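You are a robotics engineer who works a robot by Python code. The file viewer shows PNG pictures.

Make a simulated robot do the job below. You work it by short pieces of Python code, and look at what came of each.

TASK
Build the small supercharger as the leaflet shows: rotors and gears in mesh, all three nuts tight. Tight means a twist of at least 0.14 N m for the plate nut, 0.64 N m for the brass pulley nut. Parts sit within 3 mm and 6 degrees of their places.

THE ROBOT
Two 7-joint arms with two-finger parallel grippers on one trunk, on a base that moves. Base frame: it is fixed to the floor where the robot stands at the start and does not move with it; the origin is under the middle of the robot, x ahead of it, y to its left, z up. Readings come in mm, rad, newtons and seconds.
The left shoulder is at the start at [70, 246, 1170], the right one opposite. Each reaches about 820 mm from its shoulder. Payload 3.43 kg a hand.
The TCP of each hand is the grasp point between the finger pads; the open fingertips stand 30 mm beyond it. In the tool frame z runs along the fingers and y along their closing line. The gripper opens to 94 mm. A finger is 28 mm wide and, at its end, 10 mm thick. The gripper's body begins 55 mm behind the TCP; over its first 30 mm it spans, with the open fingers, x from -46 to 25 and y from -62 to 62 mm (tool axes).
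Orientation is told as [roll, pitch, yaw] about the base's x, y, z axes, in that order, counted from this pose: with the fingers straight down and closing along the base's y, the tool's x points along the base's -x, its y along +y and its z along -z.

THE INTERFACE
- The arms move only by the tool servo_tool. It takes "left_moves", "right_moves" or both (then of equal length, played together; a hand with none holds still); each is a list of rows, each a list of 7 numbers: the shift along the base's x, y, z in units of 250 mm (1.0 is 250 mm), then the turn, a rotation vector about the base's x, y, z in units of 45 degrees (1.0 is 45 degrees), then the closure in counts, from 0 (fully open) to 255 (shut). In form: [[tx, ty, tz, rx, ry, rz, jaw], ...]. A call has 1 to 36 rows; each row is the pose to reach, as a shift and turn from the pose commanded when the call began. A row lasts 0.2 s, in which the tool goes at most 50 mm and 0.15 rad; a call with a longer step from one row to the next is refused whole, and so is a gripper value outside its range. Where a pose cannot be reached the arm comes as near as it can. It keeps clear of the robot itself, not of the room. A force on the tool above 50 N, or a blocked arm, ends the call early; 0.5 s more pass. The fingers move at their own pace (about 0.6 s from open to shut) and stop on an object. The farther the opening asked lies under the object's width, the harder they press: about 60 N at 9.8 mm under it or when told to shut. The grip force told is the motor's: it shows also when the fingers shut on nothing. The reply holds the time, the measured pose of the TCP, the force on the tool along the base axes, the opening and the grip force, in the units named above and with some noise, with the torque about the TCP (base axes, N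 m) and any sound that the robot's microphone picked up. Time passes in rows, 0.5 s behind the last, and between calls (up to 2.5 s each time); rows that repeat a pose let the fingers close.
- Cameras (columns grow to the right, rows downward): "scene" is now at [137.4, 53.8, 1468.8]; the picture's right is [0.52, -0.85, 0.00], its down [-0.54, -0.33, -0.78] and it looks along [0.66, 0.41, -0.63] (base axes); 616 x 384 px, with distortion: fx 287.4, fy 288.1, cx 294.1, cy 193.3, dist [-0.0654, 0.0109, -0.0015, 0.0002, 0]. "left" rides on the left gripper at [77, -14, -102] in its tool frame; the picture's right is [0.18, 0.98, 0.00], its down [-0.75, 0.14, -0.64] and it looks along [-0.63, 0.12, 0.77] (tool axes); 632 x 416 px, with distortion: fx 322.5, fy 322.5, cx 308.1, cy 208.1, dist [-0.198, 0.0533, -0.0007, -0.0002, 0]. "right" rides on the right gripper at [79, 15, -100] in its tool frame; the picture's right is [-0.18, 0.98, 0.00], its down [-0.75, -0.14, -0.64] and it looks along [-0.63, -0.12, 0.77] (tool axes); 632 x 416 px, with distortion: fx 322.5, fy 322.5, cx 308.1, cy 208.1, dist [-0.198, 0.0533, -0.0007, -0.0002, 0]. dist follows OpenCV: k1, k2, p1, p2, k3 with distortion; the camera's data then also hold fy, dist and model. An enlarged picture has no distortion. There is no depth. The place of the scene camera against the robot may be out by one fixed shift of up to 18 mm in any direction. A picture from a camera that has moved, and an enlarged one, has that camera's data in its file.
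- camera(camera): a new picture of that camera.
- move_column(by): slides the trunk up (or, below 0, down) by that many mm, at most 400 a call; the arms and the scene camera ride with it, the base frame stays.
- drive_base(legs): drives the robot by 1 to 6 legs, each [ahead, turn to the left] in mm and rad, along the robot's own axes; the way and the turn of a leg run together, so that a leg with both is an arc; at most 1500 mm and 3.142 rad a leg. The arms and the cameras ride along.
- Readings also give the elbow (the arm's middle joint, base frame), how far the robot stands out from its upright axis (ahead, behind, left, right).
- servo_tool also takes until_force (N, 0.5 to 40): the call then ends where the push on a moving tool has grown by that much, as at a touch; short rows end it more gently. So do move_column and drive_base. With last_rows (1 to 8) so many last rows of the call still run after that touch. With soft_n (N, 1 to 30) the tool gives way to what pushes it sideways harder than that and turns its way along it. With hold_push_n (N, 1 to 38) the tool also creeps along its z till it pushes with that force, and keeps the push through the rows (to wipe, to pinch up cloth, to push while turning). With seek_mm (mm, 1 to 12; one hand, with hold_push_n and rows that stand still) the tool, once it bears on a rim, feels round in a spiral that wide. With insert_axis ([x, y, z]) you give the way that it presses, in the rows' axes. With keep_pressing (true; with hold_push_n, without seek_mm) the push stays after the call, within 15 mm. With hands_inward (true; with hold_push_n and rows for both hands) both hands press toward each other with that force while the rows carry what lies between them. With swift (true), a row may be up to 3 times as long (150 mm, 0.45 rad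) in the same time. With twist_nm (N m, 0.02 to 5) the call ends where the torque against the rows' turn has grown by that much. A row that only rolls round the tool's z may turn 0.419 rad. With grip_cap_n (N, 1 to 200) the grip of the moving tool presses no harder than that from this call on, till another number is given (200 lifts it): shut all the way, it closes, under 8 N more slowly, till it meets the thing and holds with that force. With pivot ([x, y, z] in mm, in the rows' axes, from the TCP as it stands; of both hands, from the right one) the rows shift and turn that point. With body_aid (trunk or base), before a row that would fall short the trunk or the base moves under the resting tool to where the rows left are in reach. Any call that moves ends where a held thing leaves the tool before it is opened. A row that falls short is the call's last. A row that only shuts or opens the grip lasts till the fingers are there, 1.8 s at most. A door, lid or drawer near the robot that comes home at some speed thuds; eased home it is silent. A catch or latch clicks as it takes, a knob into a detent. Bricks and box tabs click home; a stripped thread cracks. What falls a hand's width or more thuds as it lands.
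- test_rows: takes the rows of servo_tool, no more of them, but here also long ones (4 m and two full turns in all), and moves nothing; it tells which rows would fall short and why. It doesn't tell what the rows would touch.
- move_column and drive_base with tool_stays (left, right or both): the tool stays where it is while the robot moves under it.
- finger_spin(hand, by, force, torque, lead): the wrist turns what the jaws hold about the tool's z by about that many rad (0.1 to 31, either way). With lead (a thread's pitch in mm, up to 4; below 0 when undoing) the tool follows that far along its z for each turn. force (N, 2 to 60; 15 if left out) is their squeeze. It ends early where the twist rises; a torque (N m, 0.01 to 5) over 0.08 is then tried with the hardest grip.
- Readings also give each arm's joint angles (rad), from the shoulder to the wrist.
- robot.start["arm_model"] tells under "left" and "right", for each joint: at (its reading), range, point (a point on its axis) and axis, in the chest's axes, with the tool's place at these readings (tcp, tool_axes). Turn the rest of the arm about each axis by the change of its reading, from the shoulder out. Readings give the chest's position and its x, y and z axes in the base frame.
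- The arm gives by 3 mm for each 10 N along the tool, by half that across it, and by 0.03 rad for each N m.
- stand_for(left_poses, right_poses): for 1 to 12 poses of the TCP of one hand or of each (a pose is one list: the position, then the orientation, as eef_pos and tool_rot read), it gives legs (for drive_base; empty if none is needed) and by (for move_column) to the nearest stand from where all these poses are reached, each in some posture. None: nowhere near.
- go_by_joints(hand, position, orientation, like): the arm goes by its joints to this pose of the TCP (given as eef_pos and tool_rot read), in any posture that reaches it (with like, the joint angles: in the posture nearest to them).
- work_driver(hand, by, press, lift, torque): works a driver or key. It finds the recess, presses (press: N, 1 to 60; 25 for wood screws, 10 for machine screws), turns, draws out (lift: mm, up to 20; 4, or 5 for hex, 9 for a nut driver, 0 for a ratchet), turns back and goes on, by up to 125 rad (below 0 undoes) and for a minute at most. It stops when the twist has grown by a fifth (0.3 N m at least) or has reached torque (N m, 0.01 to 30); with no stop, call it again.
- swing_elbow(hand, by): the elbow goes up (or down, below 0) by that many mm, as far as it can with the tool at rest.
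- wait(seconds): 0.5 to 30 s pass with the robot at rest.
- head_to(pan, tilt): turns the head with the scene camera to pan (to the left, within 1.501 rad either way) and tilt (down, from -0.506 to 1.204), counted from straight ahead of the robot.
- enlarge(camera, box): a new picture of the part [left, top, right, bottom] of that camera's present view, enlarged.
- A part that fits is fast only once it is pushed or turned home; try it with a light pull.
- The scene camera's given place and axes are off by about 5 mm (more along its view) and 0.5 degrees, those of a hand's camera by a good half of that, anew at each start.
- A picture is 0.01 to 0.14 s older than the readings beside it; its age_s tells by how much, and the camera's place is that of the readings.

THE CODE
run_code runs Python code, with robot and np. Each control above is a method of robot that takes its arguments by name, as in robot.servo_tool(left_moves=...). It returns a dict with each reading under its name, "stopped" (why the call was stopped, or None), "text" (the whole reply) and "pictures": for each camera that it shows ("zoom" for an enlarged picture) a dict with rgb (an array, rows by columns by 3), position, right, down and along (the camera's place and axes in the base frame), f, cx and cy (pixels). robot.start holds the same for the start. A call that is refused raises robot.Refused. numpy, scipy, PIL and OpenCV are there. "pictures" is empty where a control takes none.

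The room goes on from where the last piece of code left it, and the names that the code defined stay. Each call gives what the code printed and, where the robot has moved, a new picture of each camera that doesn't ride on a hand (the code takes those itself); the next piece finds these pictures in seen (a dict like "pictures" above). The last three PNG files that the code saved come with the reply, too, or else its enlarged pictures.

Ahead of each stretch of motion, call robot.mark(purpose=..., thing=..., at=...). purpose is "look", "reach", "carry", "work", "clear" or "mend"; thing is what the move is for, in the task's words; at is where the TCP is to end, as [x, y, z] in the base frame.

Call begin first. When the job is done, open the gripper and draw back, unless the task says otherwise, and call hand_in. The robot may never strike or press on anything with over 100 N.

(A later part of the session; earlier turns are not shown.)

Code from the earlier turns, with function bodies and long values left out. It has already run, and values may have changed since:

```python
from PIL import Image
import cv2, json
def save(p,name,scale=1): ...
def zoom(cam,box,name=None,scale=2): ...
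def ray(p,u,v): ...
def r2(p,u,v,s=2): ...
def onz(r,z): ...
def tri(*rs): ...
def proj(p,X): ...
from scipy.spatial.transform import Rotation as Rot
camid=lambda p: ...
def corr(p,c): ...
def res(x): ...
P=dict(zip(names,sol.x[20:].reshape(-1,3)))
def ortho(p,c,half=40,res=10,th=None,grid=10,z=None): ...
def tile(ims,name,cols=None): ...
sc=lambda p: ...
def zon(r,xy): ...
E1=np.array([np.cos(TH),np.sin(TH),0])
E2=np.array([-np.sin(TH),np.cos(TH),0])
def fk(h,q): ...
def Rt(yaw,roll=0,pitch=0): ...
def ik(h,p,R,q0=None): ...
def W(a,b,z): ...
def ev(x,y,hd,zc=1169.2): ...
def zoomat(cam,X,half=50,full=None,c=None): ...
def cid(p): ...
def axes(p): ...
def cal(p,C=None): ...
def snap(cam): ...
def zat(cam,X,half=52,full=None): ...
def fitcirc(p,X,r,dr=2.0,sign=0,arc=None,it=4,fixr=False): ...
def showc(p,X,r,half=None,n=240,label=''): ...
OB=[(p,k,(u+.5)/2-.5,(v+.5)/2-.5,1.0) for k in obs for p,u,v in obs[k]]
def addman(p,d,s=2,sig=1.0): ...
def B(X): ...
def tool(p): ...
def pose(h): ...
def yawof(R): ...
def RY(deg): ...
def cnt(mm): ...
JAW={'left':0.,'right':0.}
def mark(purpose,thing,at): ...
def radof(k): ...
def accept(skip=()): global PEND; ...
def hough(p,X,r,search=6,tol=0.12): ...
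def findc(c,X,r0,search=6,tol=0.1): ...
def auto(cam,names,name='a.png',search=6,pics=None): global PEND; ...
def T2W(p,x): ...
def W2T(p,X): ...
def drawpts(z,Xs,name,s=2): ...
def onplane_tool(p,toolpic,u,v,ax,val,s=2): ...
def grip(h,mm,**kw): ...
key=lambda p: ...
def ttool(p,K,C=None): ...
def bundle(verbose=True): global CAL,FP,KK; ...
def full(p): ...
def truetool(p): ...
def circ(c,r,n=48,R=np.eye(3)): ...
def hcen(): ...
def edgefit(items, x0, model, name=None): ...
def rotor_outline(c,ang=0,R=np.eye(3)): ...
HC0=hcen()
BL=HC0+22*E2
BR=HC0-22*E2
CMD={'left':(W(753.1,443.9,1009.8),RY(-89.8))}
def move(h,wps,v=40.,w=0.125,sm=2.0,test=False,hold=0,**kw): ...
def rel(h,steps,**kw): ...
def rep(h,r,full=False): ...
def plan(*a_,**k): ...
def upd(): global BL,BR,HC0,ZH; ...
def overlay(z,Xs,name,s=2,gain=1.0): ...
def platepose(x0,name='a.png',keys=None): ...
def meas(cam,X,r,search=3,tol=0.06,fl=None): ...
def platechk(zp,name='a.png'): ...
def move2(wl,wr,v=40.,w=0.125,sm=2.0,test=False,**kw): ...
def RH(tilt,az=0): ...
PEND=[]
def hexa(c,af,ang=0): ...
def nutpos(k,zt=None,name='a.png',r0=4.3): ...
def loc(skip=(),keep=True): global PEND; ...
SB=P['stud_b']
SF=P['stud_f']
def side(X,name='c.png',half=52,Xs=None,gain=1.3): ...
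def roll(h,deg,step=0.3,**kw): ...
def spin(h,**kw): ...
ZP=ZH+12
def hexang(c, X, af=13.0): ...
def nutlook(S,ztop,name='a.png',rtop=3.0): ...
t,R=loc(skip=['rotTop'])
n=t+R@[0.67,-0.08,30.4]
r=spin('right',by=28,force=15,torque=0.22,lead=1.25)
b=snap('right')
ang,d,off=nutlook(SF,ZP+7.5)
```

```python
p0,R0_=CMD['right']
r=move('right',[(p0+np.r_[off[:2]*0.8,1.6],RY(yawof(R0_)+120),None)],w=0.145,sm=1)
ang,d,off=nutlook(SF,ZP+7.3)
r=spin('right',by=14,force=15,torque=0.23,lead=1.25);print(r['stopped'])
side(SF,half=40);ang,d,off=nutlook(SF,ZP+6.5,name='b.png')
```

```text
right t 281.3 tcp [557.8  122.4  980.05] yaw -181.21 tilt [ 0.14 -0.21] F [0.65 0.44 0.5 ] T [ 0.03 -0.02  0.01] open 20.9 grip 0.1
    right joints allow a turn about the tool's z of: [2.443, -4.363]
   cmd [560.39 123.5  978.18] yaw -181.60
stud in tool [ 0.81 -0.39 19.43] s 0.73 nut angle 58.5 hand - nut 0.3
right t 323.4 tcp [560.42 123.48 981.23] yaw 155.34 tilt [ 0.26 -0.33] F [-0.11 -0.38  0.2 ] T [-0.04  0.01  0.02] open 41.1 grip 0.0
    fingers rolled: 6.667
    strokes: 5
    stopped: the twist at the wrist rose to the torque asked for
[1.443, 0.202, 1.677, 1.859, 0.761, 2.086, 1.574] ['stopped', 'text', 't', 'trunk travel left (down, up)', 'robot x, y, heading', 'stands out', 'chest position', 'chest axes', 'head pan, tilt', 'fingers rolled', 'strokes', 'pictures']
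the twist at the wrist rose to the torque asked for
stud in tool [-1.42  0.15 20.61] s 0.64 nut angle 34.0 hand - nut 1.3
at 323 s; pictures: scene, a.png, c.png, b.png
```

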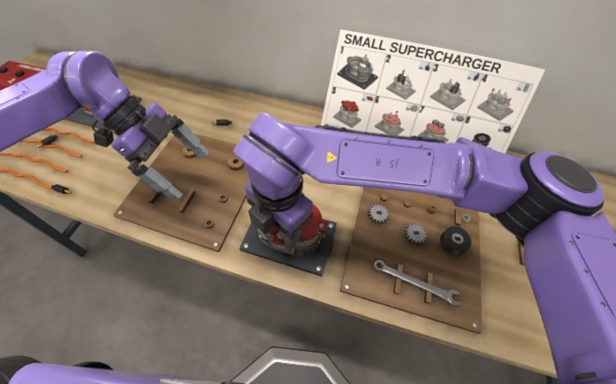

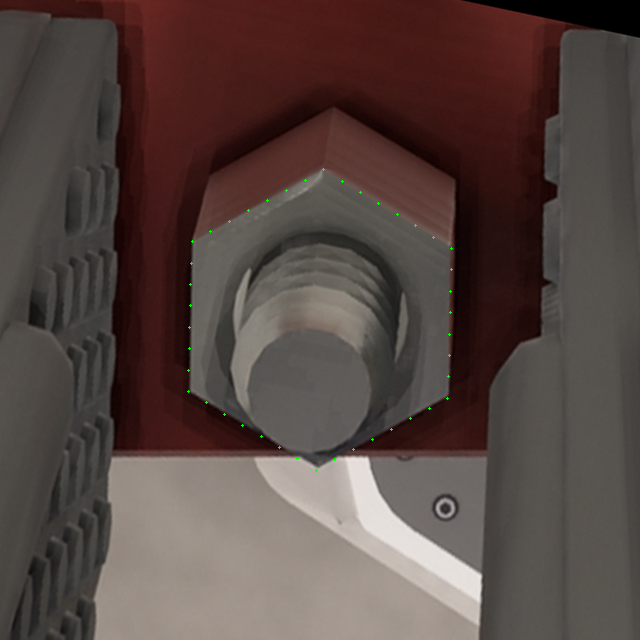

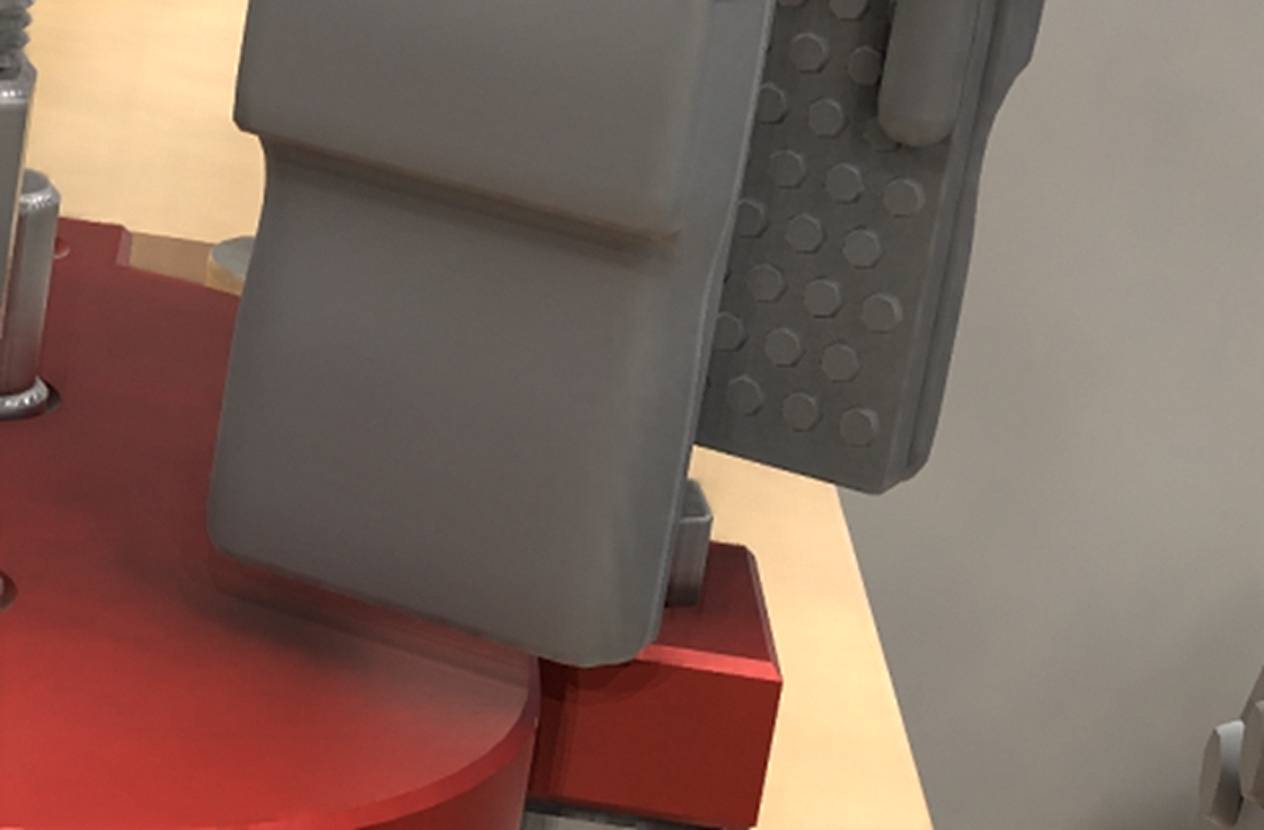

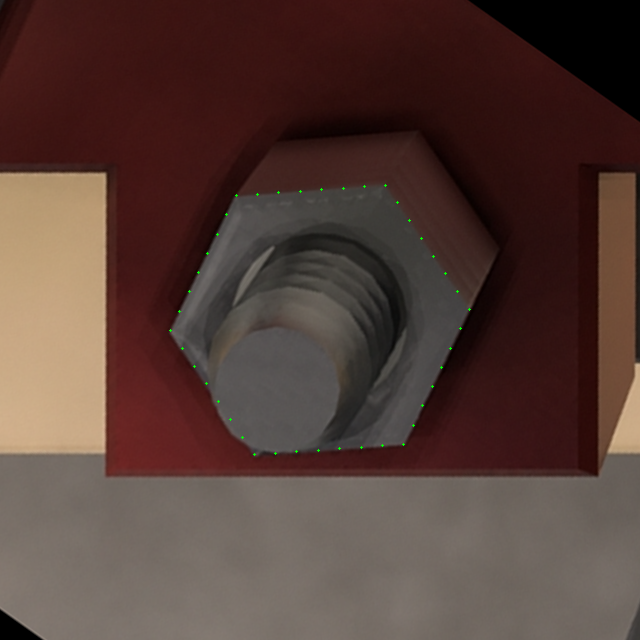

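```python
b=snap('right');save(b,'b.png',1)
auto('right',['stud_f','B_fl','B_fr','A_fr','pinL','pinR','rotTop'],search=3)
```

```text
stud_f d [-0.16  0.43] r 2.98 s 0.63
B_fl d [-0.35  1.58] r 4.40 s 0.11
B_fr d [-0.45  0.68] r 4.94 s 0.84
A_fr d [-0.36  1.06] r 4.89 s 0.91
pinL d [-0.19  0.35] r 3.83 s 0.75
pinR d [-1.82  2.16] r 3.31 s 0.18
rotTop d [0.06 0.02] r 2.94 s 0.91
at 323 s; pictures: b.png, a.png
```

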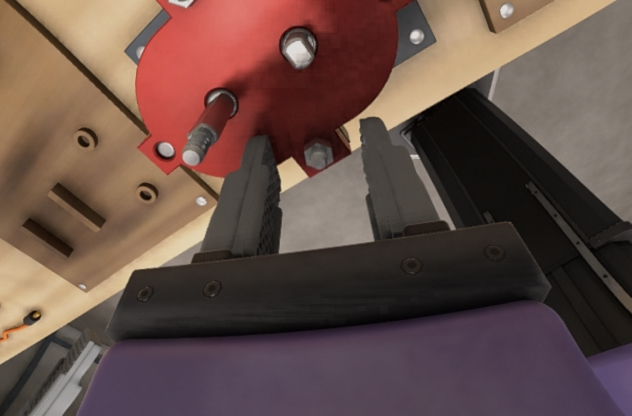

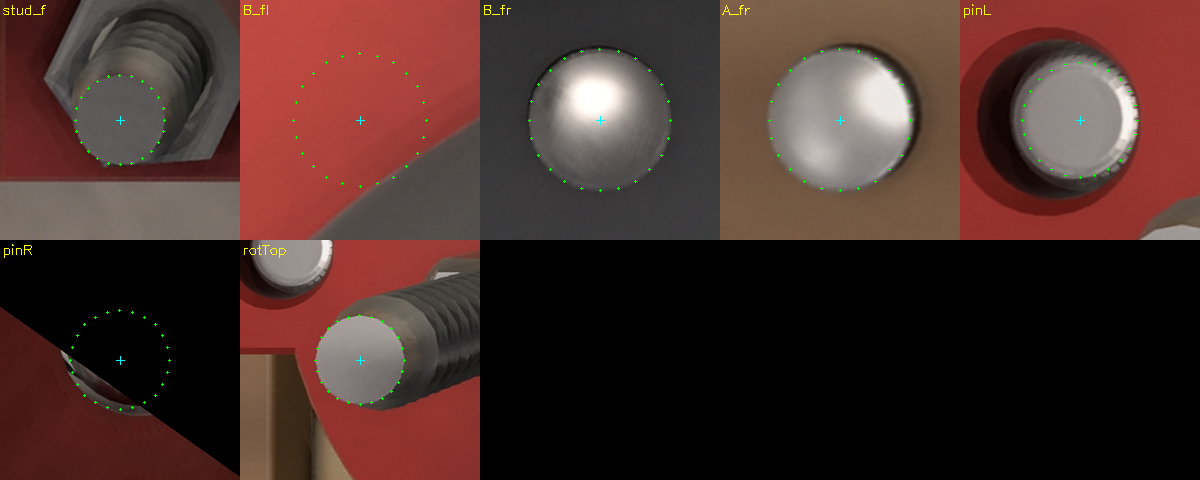

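```python
t,R=loc(skip=['B_fl','pinL','pinR']);CMD['right']=(t,R)
g=SF*[1,1,0]+[0,0,978.6]
r=move('right',[(g,RY(154),cnt(20),1.5),(g,None,255)],sm=1,hold=2)
def twist(h,deg,n=3,hold=3,**kw):
    rows=[[0,0,0,0,0,-deg/45*min(1,(k+1)/n),round(JAW[h],1)] for k in range(n+hold)]
    r=robot.servo_tool(**{h+'_moves':rows},**kw);q=rep(h,r)
    CMD[h]=(CMD[h][0],q[1] if r['stopped'] else Rot.from_euler('z',-np.radians(deg)).as_matrix()@CMD[h][1]);return r
r=twist('right',2.5)
ang,d,off=nutlook(SF,ZP+6.5,name='b.png')
```

```text
true tcp [560.53 123.12 981.35] yaw 155.43 tilt [ 0.4  -0.46] res 0.9
right t 325.2 tcp [559.43 123.85 978.1 ] yaw 154.00 tilt [0.11 0.14] F [ 0.18 -0.47  3.7 ] T [ 0.04 -0.05  0.17] open 11.8 grip 59.9
    right joints allow a turn about the tool's z of: [2.094, -4.712]
   cmd [559.35 123.35 978.6 ] yaw 154.00
right t 326.7 tcp [559.4  124.08 978.09] yaw 151.90 tilt [-0.09 -0.11] F [ 0.41 -3.24  1.8 ] T [-0.08 -0.07  0.23] open 11.8 grip 60.0
    right joints allow a turn about the tool's z of: [1.92, -4.887]
stud in tool [-0.17  0.04 17.48] s 0.59 nut angle 28.5 hand - nut 3.4
at 327 s; pictures: scene, b.png
```

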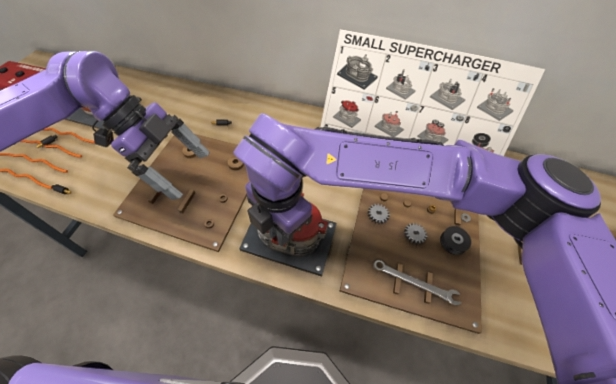

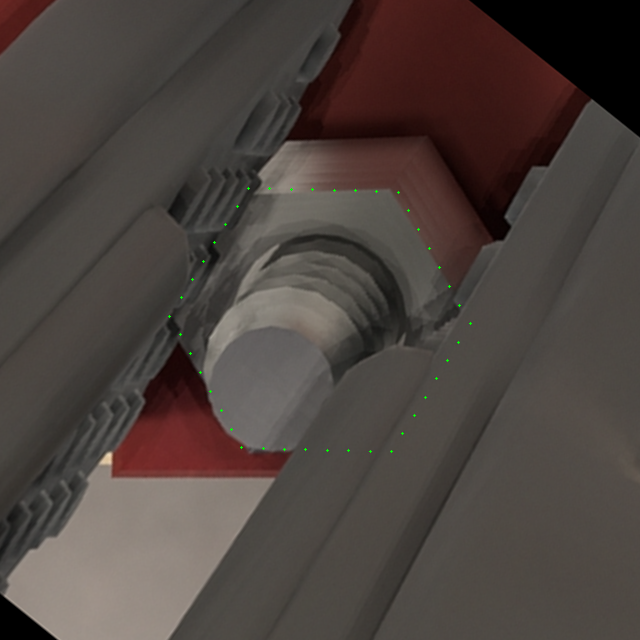

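```python
p0=CMD['right'][0]
mark('clear','second plate nut',p0+[0,0,55])
r=move('right',[(p0,None,cnt(22)),(p0+[0,0,6],None,None,6)],sm=1)
g=SB*[1,1,0]+[0,0,979.0]
mark('reach','rear plate nut',g)
r=move('right',[(p0+[0,0,60],None,None,28),(g+[0,0,60],RY(153),None,30),(g+[0,0,14],None,None,22),(g,None,None,7)])
b=snap('right');auto('right',['stud_b','stud_f','B_br','A_fr','B_bl'],search=3)
ang,d,off=nutlook(SB,ZP+6.5,name='b.png')
```

```text
right t 327.7 tcp [557.92 122.46 983.71] yaw 151.32 tilt [-0.07 -0.07] F [-0.14 -0.48 -0.2 ] T [ 0.03  0.   -0.04] open 21.4 grip 0.0
    right joints allow a turn about the tool's z of: [1.92, -4.887]
   cmd [559.35 123.35 984.6 ] yaw 151.50
right t 330.4 tcp [649.8  124.27 977.85] yaw 152.73 tilt [0.1  0.07] F [0.36 0.52 0.1 ] T [0.   0.01 0.01] open 21.4 grip 0.1
    right joints allow a turn about the tool's z of: [2.269, -4.538]
   cmd [651.2 123.3 979. ] yaw 153.00
stud_b d [0.84 0.75] r 2.94 s 0.57
stud_f d [-0.07 -2.11] r 2.95 s 0.36
B_br d [-0.    1.71] r 4.97 s 0.93
A_fr d [-0.25 -1.02] r 4.80 s 0.15
B_bl d [0.08 0.76] r 4.90 s 0.95
stud in tool [ 2.04 -0.8  17.21] s 0.59 nut angle 33.0 hand - nut -0.3
at 330 s; pictures: scene, a.png, b.png
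```

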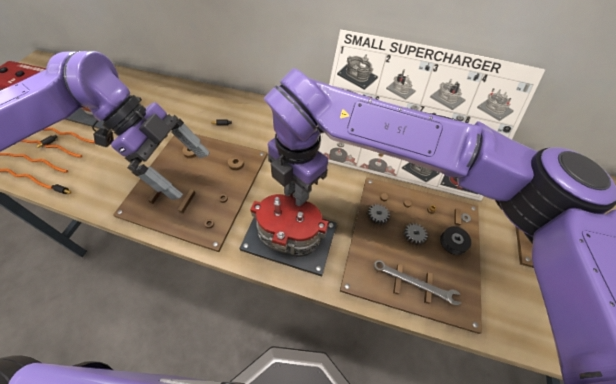

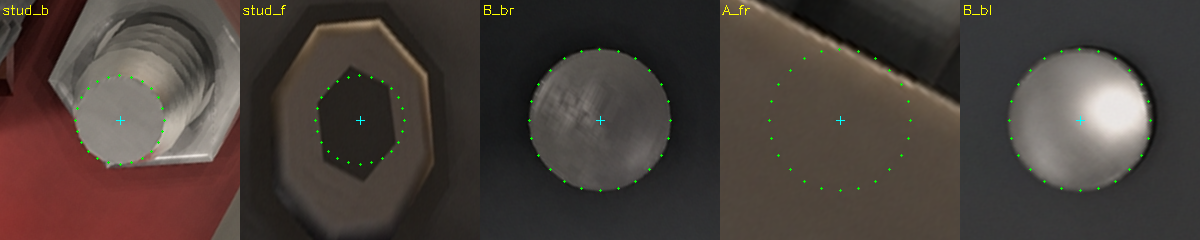

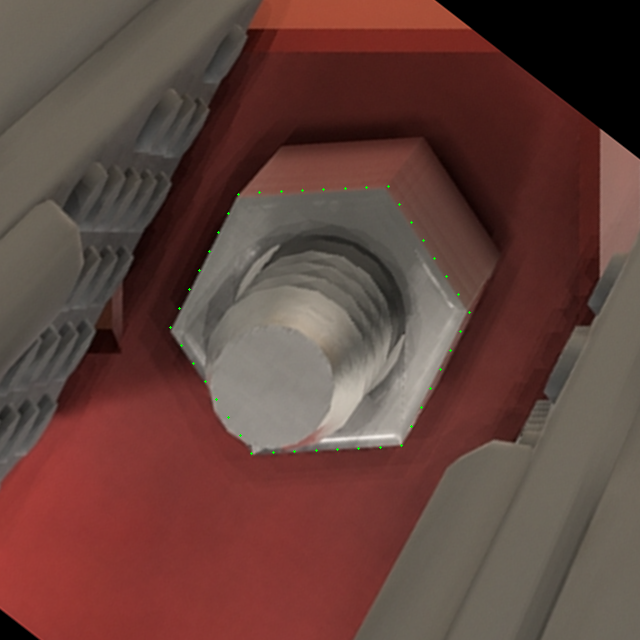

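```python
t,R=loc(skip=['stud_f','A_fr']);d=B(g-t);d[2]=0
r=rel('right',[(d,None,cnt(20),1.2),(d,None,255)],sm=1,hold=2)
mark('work','rear plate nut',g)
r=twist('right',4.0,n=4)
ang,d,off=nutlook(SB,ZP+6.5,name='b.png')
```

```text
true tcp [649.82 122.94 979.42] yaw 152.77 tilt [ 0.21 -0.  ] res 0.7
right t 332.1 tcp [650.96 124.42 979.44] yaw 153.04 tilt [-0.02 -0.21] F [-0.21 -4.31 -0.1 ] T [-0.05 -0.1   0.1 ] open 11.7 grip 60.0
    right joints allow a turn about the tool's z of: [2.269, -4.538]
   cmd [652.58 123.67 979.  ] yaw 153.00
right t 333.6 tcp [651.93 123.24 977.96] yaw 149.37 tilt [-0.22 -0.08] F [-0.6  -3.16  3.7 ] T [ 0.04 -0.1   0.32] open 11.7 grip 59.9
    right joints allow a turn about the tool's z of: [2.269, -4.538]
stud in tool [ 0.46  0.05 17.32] s 0.51 nut angle 29.5 hand - nut -0.1
at 334 s; pictures: scene, b.png
```

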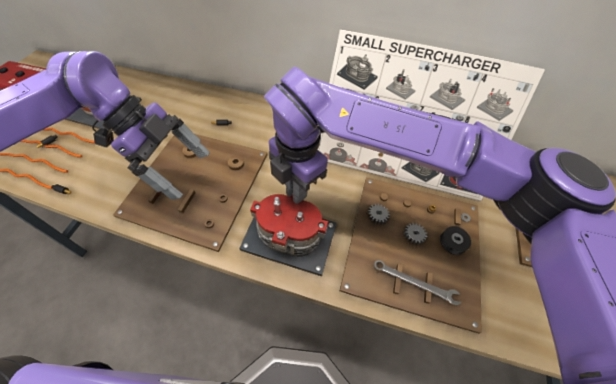

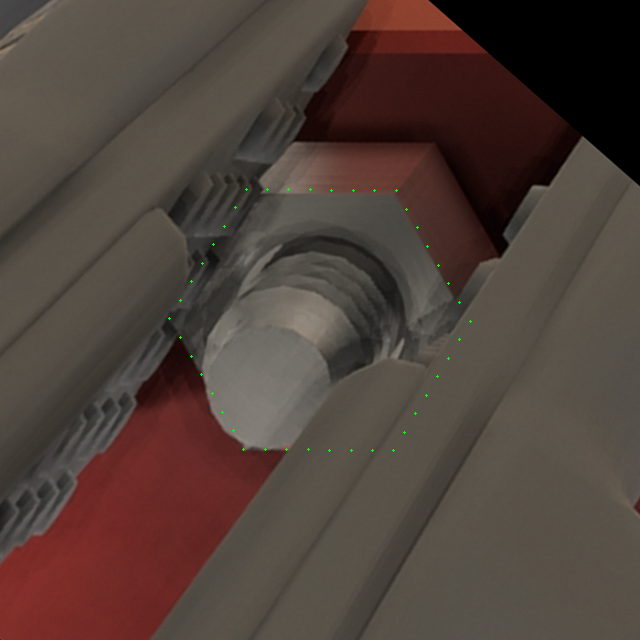

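```python
def gearmask(ang,half,res):
    n=int(2*half*res);u=(np.arange(n)+0.5)/res-half;U,V=np.meshgrid(u,u);a_=-V;b_=-U
    c,s=np.cos(np.radians(ang)),np.sin(np.radians(ang));x=-a_*s+b_*c;y=a_*c+b_*s   # x: along the bore's long axis
    r=np.hypot(x,y);ph=(np.arctan2(y,x)+np.pi/18)%(np.pi/9)-np.pi/18;w=np.abs(ph*r)
    m=(r<18.1)|((r<23.1)&(w<np.interp(r,[18,21,23.1],[1.15,1.0,0.35])))
    hole=(r<6.9)&(np.abs(y)<5.3)
    return (m&~hole).astype(np.float32)
def gearfit(c,X,a0,span=9,name=None,search=4):
    half=28+search;res=8;im=ortho(c,X,half,res,grid=0);g=im.astype(np.float32)
    ref=np.median(g[np.abs(np.hypot(*(np.mgrid[:g.shape[0],:g.shape[0]]-g.shape[0]/2))/res-13)<2],axis=0)
    f=np.exp(-(np.linalg.norm(g-ref,axis=2)/(0.22*np.linalg.norm(ref)))**2).astype(np.float32);best=(-9,)
    for an in np.arange(a0-span,a0+span+.01,0.25):
        m=cv2.GaussianBlur(gearmask(an,27,res),(0,0),1);s=cv2.matchTemplate(f,m,cv2.TM_CCOEFF_NORMED);_,mx,_,l=cv2.minMaxLoc(s)
        if mx>best[0]:best=(mx,an,l)
    mx,an,(u,v)=best;o=(half-27)*res;Xc=X-(v-o)/res*E1-(u-o)/res*E2
    im=ortho(c,Xc,27,10,grid=0).copy();m=gearmask(an,27,10);e=cv2.Canny((m*255).astype(np.uint8),50,100);im[e>0]=(0,255,0)
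    return Xc,an,mx,im
ZG=872.3
fs=snap('scene');ims=[];GP={}
for k,X,a0 in[('g1',W(715.5,-49.7,ZG),3),('g2',P['gear2']*[1,1,0]+[0,0,ZG],13)]:
    z=zat('scene',X,52,fs);Xc,an,mx,im=gearfit(full(z),X,a0);GP[k]=(Xc,an);ims.append(im);print(k,B(Xc),an,mx)
tile(ims,'a.png')
z=zat('right',BR+[0,0,962],52);i1=ortho(cal(z),BR+[0,0,962.2],12,22,grid=4)
z=zat('scene',HC0+[0,0,970],52);i2=ortho(full(z),BL+[0,0,982],12,22,grid=4)
tile([i1,i2],'b.png');save(snap('right'),'c.png',1)
```

```text
g1 [715.   -50.57 872.3 ] 4.0 0.9078691601753235
g2 [ 690.76 -135.54  872.3 ] 14.25 0.9278886318206787
at 334 s; pictures: a.png, b.png, c.png
```

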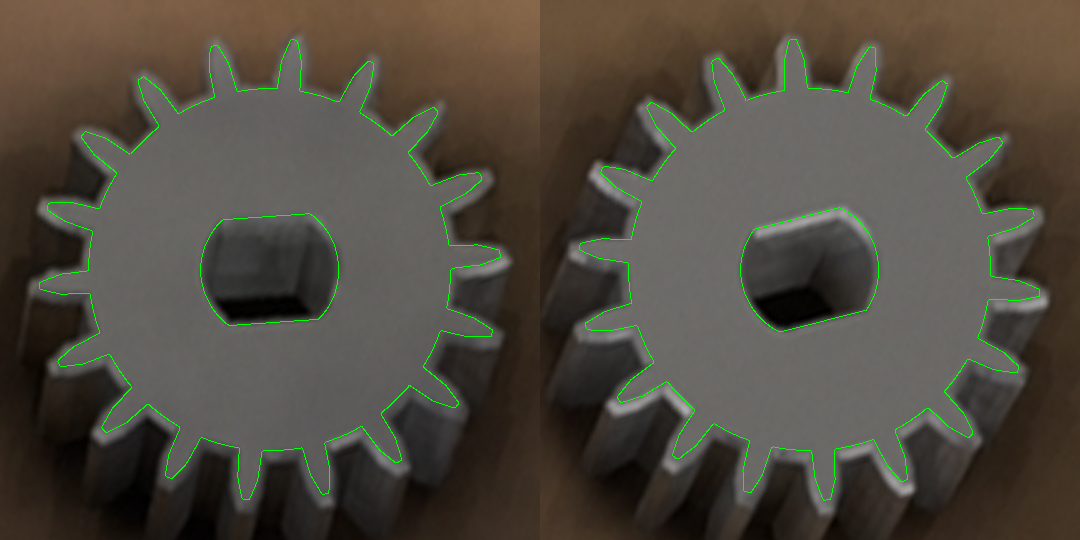

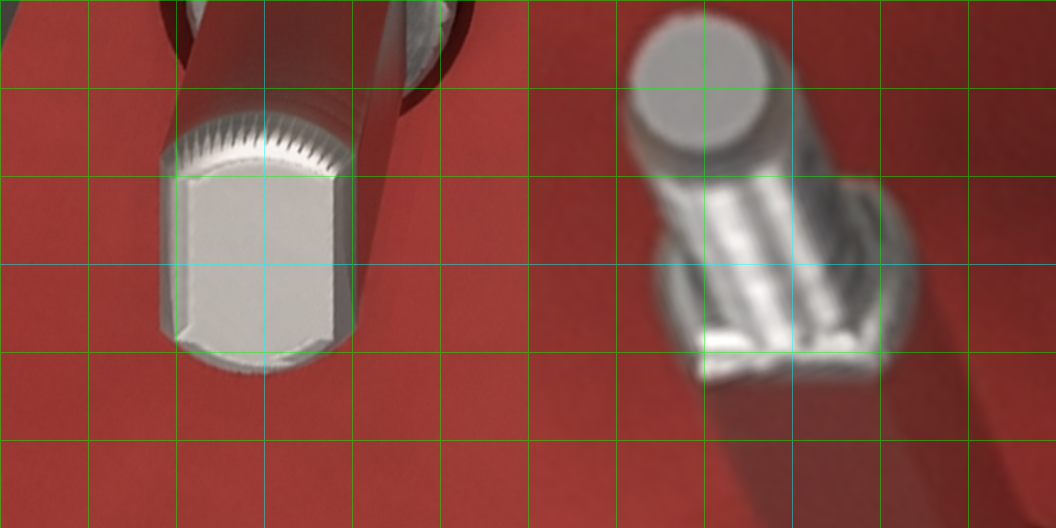

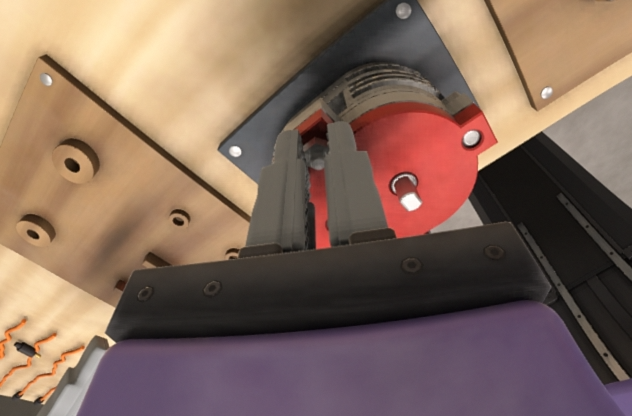

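```python
CMD['right']=(W(651.9,123.0,979.0),CMD['right'][1]);p0=CMD['right'][0]
mark('clear','rear plate nut',p0+[0,0,30])
r=move('right',[(p0,None,cnt(22)),(p0+[0,0,6],None,None,6)],sm=1)
g=GP['g1'][0]+[0,0,22.7]
mark('reach','first gear',g)
r=move('right',[(p0+[0,0,28],None,None,22),(p0+W(35,-70,30),RY(142),cnt(58)),(g+W(-5,10,60),RY(134),None),(g+[0,0,16],None,None,25),(g,None,None,8)])
b=snap('right');save(b,'b.png',1);auto('right',['brass','C_bl','B_br','B_fr','B_bl'],search=3)
z=zat('right',GP['g1'][0],80);Xc,an,mx,im=gearfit(cal(z),GP['g1'][0],4);Image.fromarray(im).save('c.png');t,R=tool(z);print((Xc-t)@R,an,yawof(R),mx)
```

```text
right t 335.7 tcp [650.66 123.55 984.47] yaw 148.88 tilt [-0.23 -0.07] F [ 0.45 -0.96 -0.1 ] T [0.01 0.01 0.  ] open 22.1 grip 0.0
    right joints allow a turn about the tool's z of: [2.269, -4.538]
   cmd [651.9 123.  985. ] yaw 149.00
right t 338.5 tcp [714.38 -49.46 894.26] yaw 133.88 tilt [-0.17  0.28] F [-0.05  0.54 -1.5 ] T [0.   0.01 0.  ] open 58.0 grip 0.1
    right joints allow a turn about the tool's z of: [2.443, -4.712]
   cmd [715.   -50.57 895.  ] yaw 134.00
brass d [8.53 8.52] r 3.74 s 0.00
C_bl d [-0.7 -0.1] r 4.92 s 0.89
B_br d [-1.24  2.37] r 4.93 s 0.01
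B_fr d [2.82 0.63] r 4.65 s 0.07
B_bl d [0.32 2.5 ] r 4.72 s 0.01
[ 2.41  0.16 21.95] 2.75 133.87649557533268 0.43994906544685364
at 338 s; pictures: scene, b.png, a.png, c.png
```

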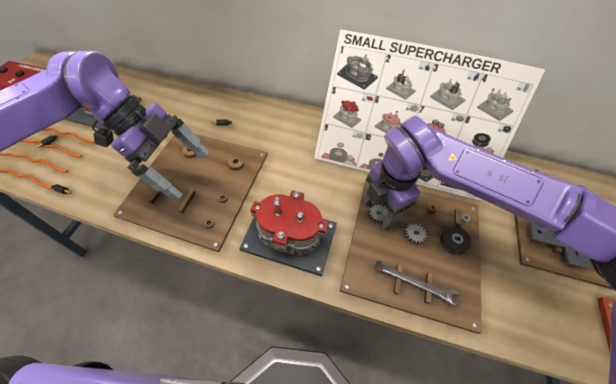

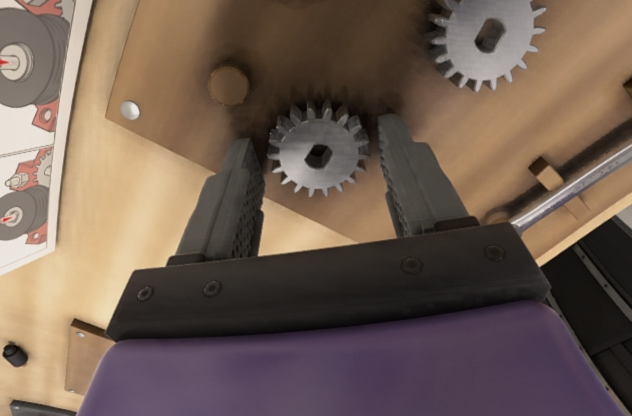

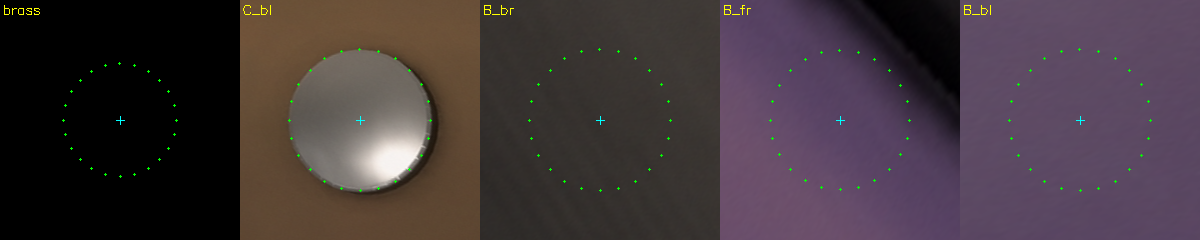

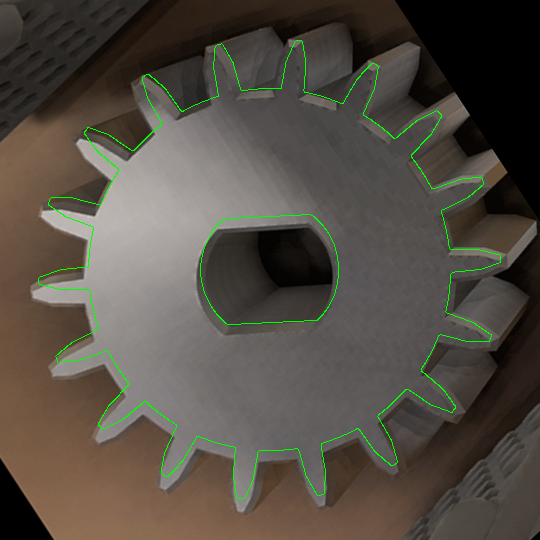

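```python
PEND=[]
from scipy.optimize import minimize
def outline(kind):
    pts=[];nr=[]
    def add(q):
        q=np.array(q);d=np.gradient(q,axis=0);n_=np.c_[d[:,1],-d[:,0]];pts.append(q);nr.append(n_/np.linalg.norm(n_,axis=1)[:,None])
    if kind=='gear':
        for k in range(18):
            c,s=np.cos(k*np.pi/9),np.sin(k*np.pi/9);M=np.array([[c,s],[-s,c]]);rr=np.linspace(18.6,23,6)
            for sg in(1,-1):add(np.c_[rr,sg*np.interp(rr,[18,21,23.1],[1.15,1.0,0.35])]@M)
            aa=np.radians(np.linspace(5,15,5));add(18.1*np.c_[np.cos(aa),np.sin(aa)]@M)
    if kind=='pulley':
        aa=np.radians(np.arange(0,360,5));add(11.7*np.c_[np.cos(aa),np.sin(aa)])
    hr,hw=(6.9,5.3) if kind=='gear' else (7.2,5.7)
    for sg in(1,-1):
        add(np.c_[np.linspace(-3.8,3.8,20),np.full(20,sg*hw)]);aa=np.radians(np.linspace(-45,45,16));add(sg*hr*np.c_[np.cos(aa),np.sin(aa)])
    return np.concatenate(pts),np.concatenate(nr)
def partfit(c,X,a0,kind='gear',span=5,search=3,fitz=False):
    pts,nr=outline(kind);half=(27 if kind=='gear' else 14)+search;res=10 if kind=='gear' else 20
    raw=ortho(c,X,half,res,grid=0).astype(np.float32);G={}
    for sg in(3.,1.2):
        im=cv2.GaussianBlur(raw,(0,0),sg);G[sg]=(cv2.Sobel(im,cv2.CV_32F,1,0)*sg,cv2.Sobel(im,cv2.CV_32F,0,1)*sg)
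    def place(x):
        c_,s_=np.cos(np.radians(x[2])),np.sin(np.radians(x[2]));M=np.array([[-s_,c_],[c_,s_]])
        return pts@M*(1+x[3]/100)+x[:2],nr@M
    def score(x,sg):
        q,n_=place(x);u=(half-q[:,1])*res-.5;v=(half-q[:,0])*res-.5;gx,gy=G[sg]
        U,V=u.astype(np.float32)[None],v.astype(np.float32)[None]
        g_=cv2.remap(gx,U,V,1)[0]*n_[:,1:2]+cv2.remap(gy,U,V,1)[0]*n_[:,:1]
        return np.tanh(np.linalg.norm(g_,axis=1)/150).mean()
    best=max((score(np.array([i,j,k,0]),3.),i,j,k) for i in np.arange(-search,search+.1,.4) for j in np.arange(-search,search+.1,.4) for k in np.arange(a0-span,a0+span+.1,1.))
    x0=np.array([*best[1:],0.]);s=minimize(lambda x:-score(x,1.2),x0,method='Nelder-Mead',options=dict(initial_simplex=np.r_[[x0],x0+np.diag([.2,.2,.5,.6])]))
    x=s.x;q,_=place(x);im=cv2.resize(raw.astype(np.uint8),None,fx=1,fy=1)
    for a_,b_ in q:cv2.circle(im,(int(round((half-b_)*res-.5)),int(round((half-a_)*res-.5))),1,(0,255,0),-1)
    return X+x[0]*E1+x[1]*E2,x[2],x[3],-s.fun,im
def inhand(zt,a0,kind='gear',name='a.png',half=85,x0=(0,0)):
    fl=snap('right');t_,R_=tool(fl);X=t_+R_@[x0[0],x0[1],zt];z=zat('right',X,half,fl)
    Xc,an,sc_,s,im=partfit(cal(z),X,a0,kind);Image.fromarray(im).save(name)
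    print(kind,'in tool',(Xc-t_)@R_,'angle %.2f'%an,'hand-part %.2f'%(yawof(R_)-an),'scale %.2f%% s %.2f'%(sc_,s));return (Xc-t_)@R_,an,Xc
r=grip('right',41.5)
gt,an,_=inhand(22.3,4)
```

```text
right t 339.0 tcp [714.29 -49.37 894.14] yaw 133.88 tilt [-0.17  0.26] F [-0.7  0.1  0.8] T [-0.06  0.01 -0.01] open 47.2 grip 35.2
    right joints allow a turn about the tool's z of: [2.443, -4.712]
gear in tool [ 1.18 -0.06 22.29] angle 3.71 hand-part 130.18 scale 1.13% s 0.69
at 339 s; pictures: scene, a.png
```

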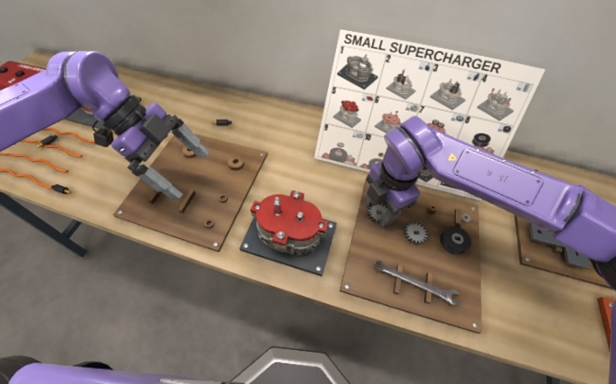

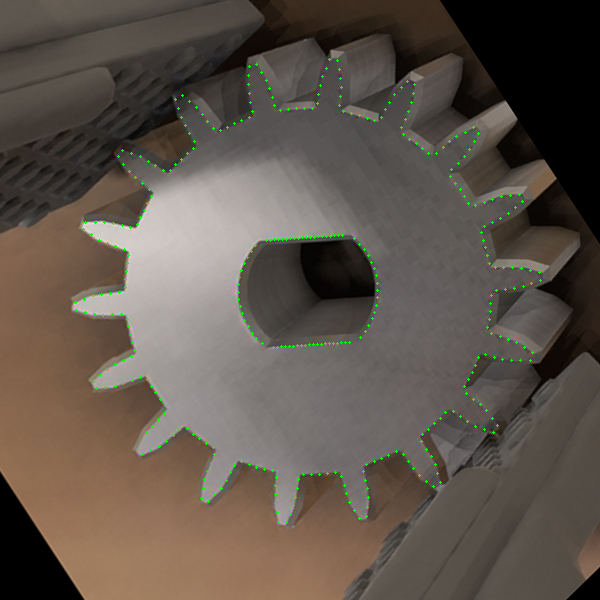

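```python
mark('carry','first gear',BL+[0,0,982])
p0=CMD['right'][0];Rg=RY(130.2);tg=BL+[0,0,1036]-Rg@[1.4,0,0]
wps=[(p0+[0,0,10],None,None,7),(p0+W(-10,20,110),None,None,32),(tg+W(15,-50,20),Rg,None),(tg+[0,0,10],None,None,22),(tg,None,None,8)]
r=move('right',wps)
b=snap('right');save(b,'b.png',2);side(BL+[0,0,995])
auto('right',['stud_b','stud_f','A_fr','A_br','B_fl','B_bl','B_br','rotTop'],search=3)
```

```text
right t 342.6 tcp [ 604.96  146.18 1035.53] yaw 130.13 tilt [-0.12  0.04] F [-0.11  0.34 -0.4 ] T [0.03 0.03 0.  ] open 47.2 grip 34.6
    right joints allow a turn about the tool's z of: [1.745, -4.887]
   cmd [ 604.36  146.38 1036.  ] yaw 130.20
stud_b d [-0.27 -0.36] r 2.93 s 0.55
stud_f d [ 0.41 -0.34] r 2.95 s 0.94
A_fr d [ 0.52 -0.5 ] r 5.14 s 0.53
A_br d [-1.58 -1.02] r 4.89 s 0.69
B_fl d [ 2.66 -0.31] r 4.91 s 0.11
B_bl d [-0.64 -0.49] r 4.90 s 0.94
B_br d [9.24 9.24] r 4.36 s 0.00
rotTop d [-2.49 -1.75] r 2.70 s 0.12
at 343 s; pictures: scene, b.png, c.png, a.png
```

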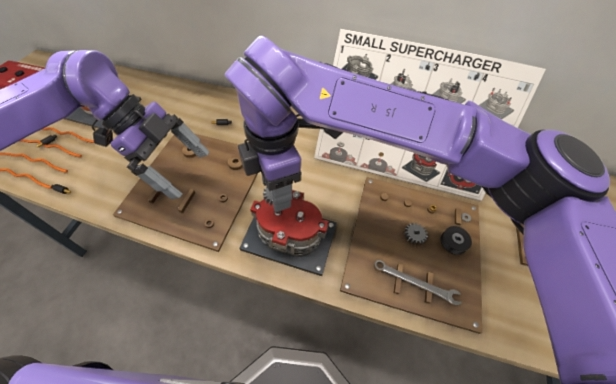

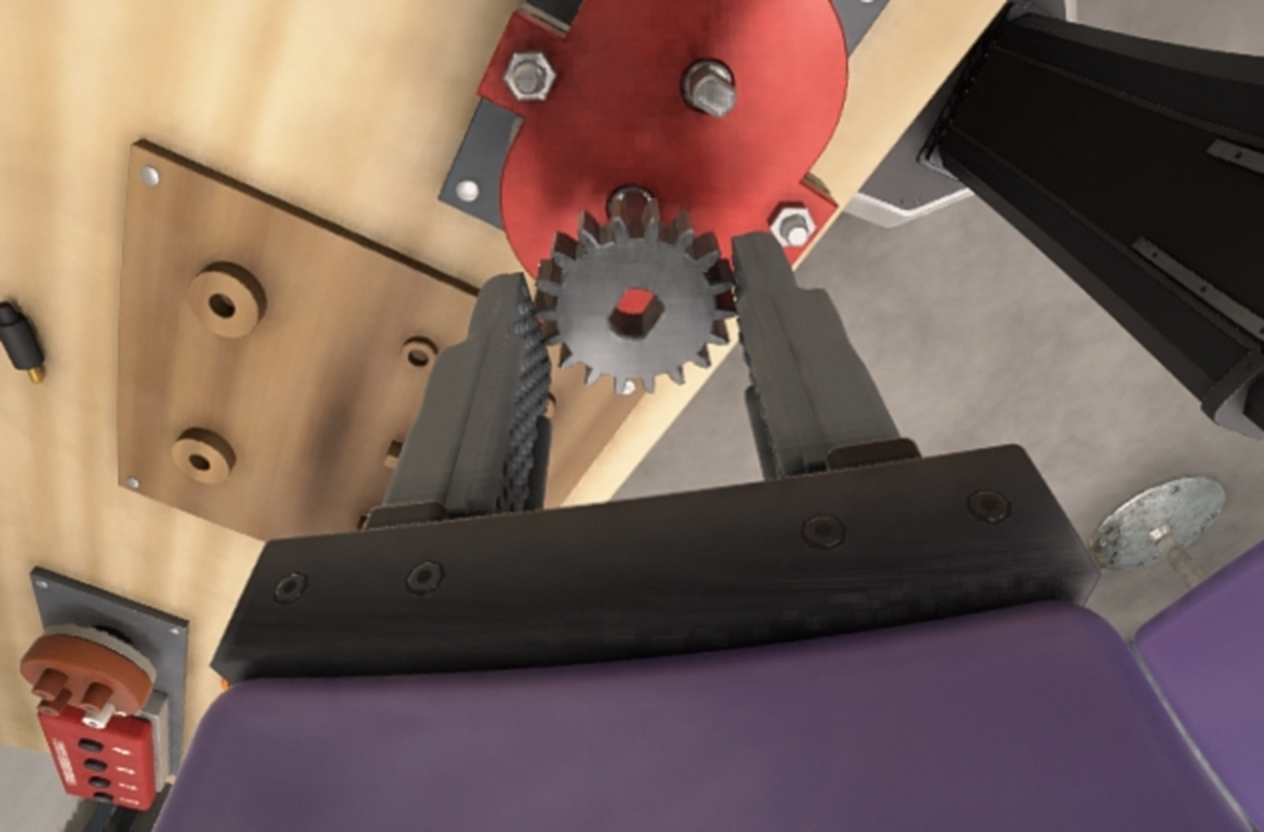

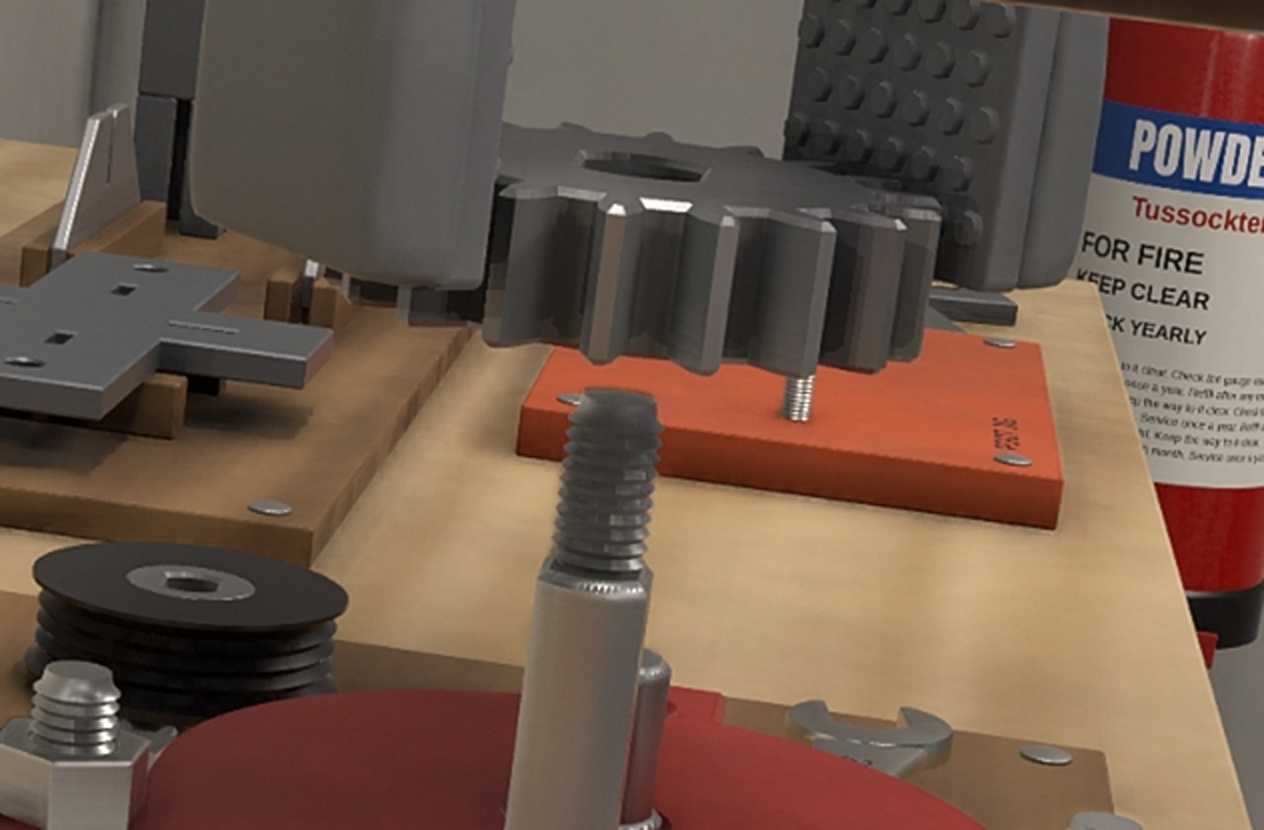

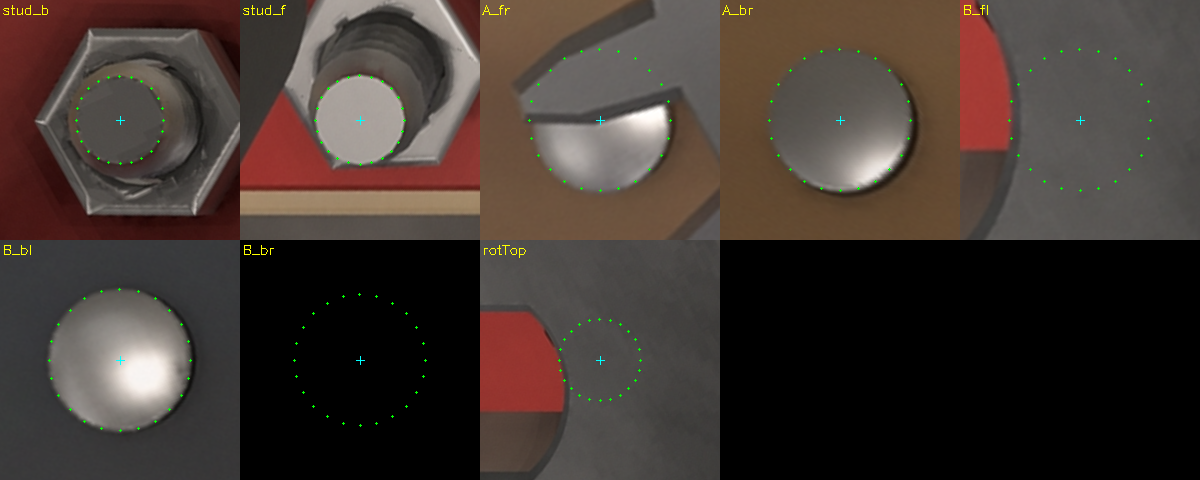

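```python
t,R=loc(skip=['B_fl','B_br','rotTop','A_fr'])
gt,an,_=inhand(22.3,0)
auto('left',['A_fr','A_br','B_fl','B_bl','stud_b','stud_f'],search=4,name='x.png');loc(skip=['stud_b','stud_f'])
def part3(c,an,kind='gear'):
    pts,_=outline(kind);c_,s_=np.cos(np.radians(an)),np.sin(np.radians(an));q=pts@np.array([[-s_,c_],[c_,s_]])
    return c+q[:,:1]*E1+q[:,1:]*E2
gc=t+R@gt;print('gear - shaft',B(gc-BL))
side(BL+[0,0,1003],Xs=[part3(gc,an),circ(BL+[0,0,997],3),circ(gc-[0,0,12],24,60)])
```

```text
true tcp [ 605.1   146.2  1036.97] yaw 130.09 tilt [-0.01  0.03] res 0.6
gear in tool [ 1.17 -0.05 22.3 ] angle -0.10 hand-part 130.23 scale 1.07% s 0.57
A_fr d [ 0.26 -1.04] r 4.91 s 0.75
A_br d [ 1.31 -1.27] r 5.03 s 0.69
B_fl d [ 0.25 -1.27] r 4.98 s 0.87
B_bl d [ 0.6  -1.39] r 5.03 s 0.91
stud_b d [ 0.77 -2.71] r 3.05 s 0.69
stud_f d [-0.07 -2.71] r 2.99 s 0.45
true tcp [ 605.99  334.77 1016.48] yaw -90.12 tilt [  0.03 -32.78] res 0.2
gear - shaft [   0.63    0.04 1014.67]
at 343 s; pictures: a.png, x.png, c.png
```

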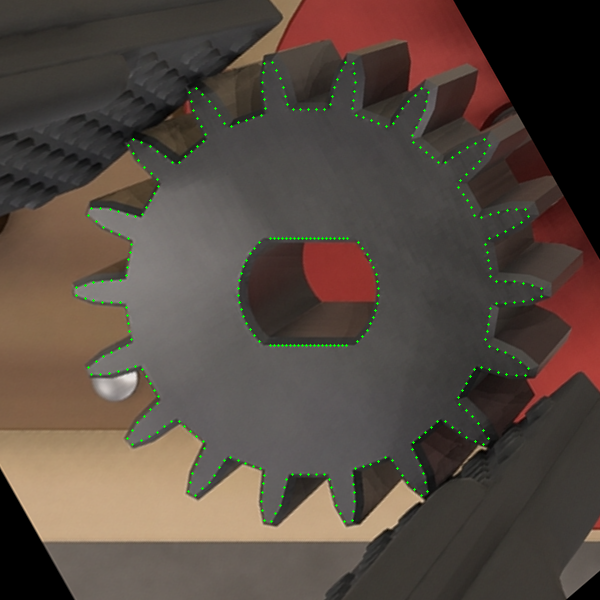

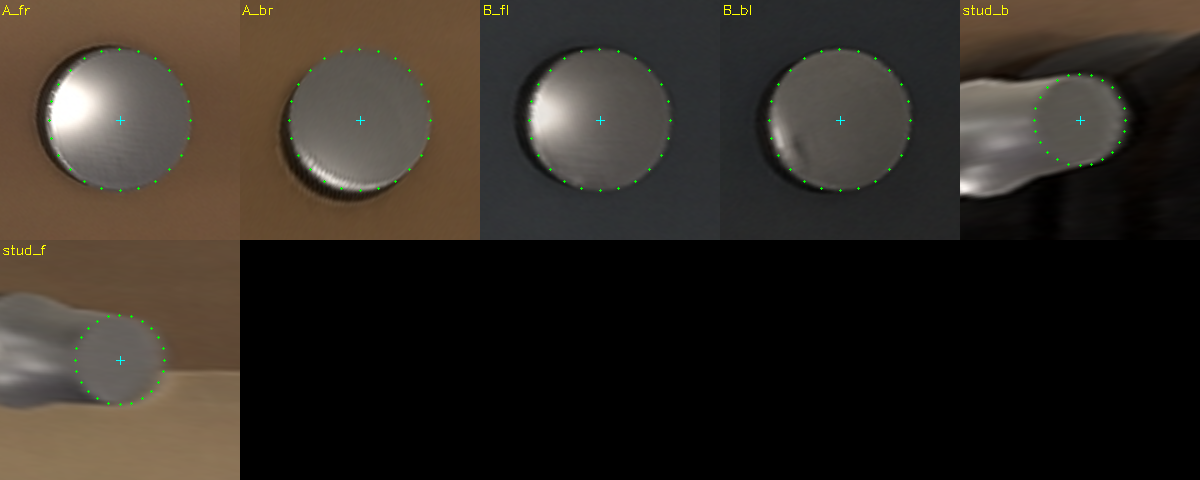

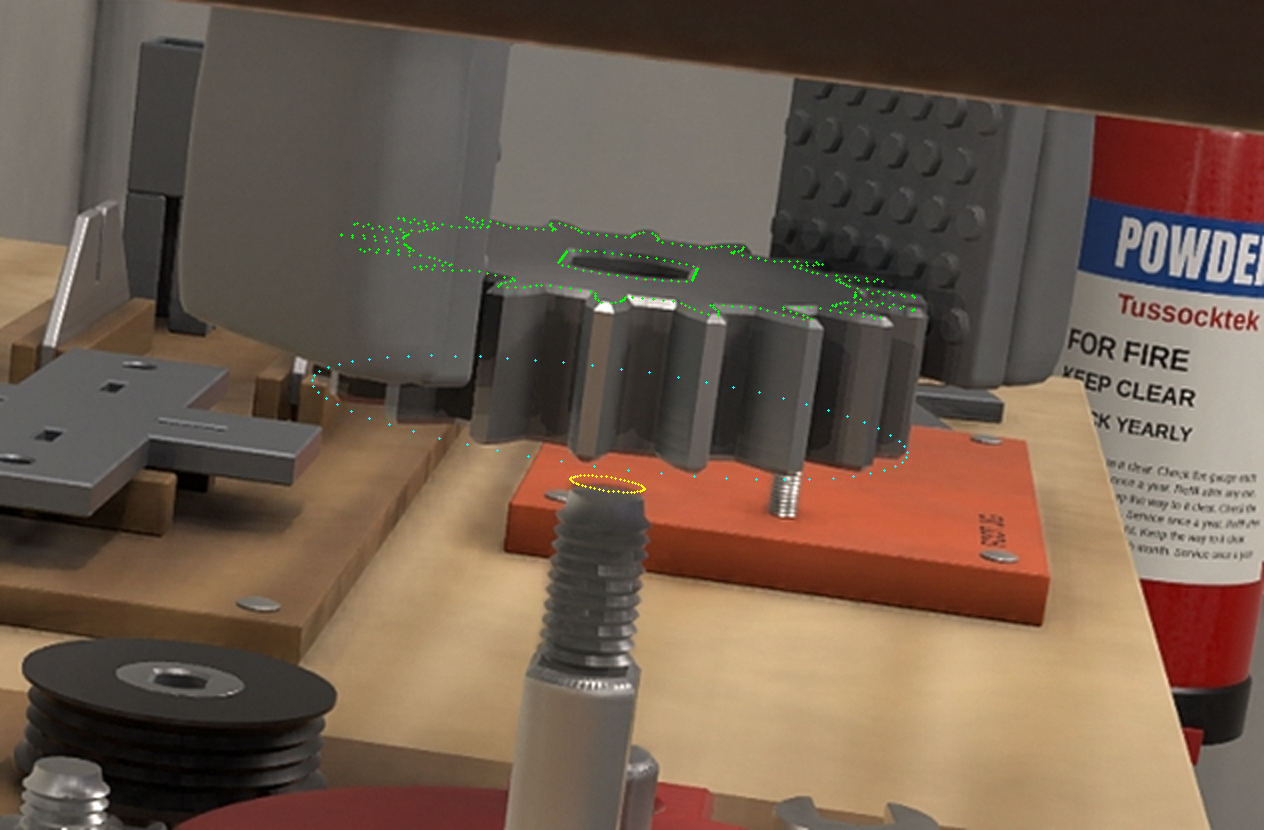

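```python
r=rel('right',[((-0.4,0,-4),0.1,None,4),((-0.4,0,-59),0.1,None,4.5)],until_force=6,sm=1)
b=snap('right');side(BL+[0,0,965],half=70);gt,an,_=inhand(22.3,0)
```

```text
right t 346.2 tcp [603.3  148.17 981.55] yaw 130.22 tilt [-0.12  0.13] F [0.5  0.27 0.  ] T [-0.02 -0.06  0.06] open 47.2 grip 33.9
    right joints allow a turn about the tool's z of: [1.745, -5.061]
    stopped in row 15 (right hand): the force on the tool changed by as much as was asked; the commanded pose now lies on the row's line, as far along as the tool got
   cmd [603.96 146.38 981.54] yaw 130.30
gear in tool [ 1.13 -0.07 22.3 ] angle 0.04 hand-part 130.19 scale 1.37% s 0.54
at 346 s; pictures: scene, c.png, a.png
```

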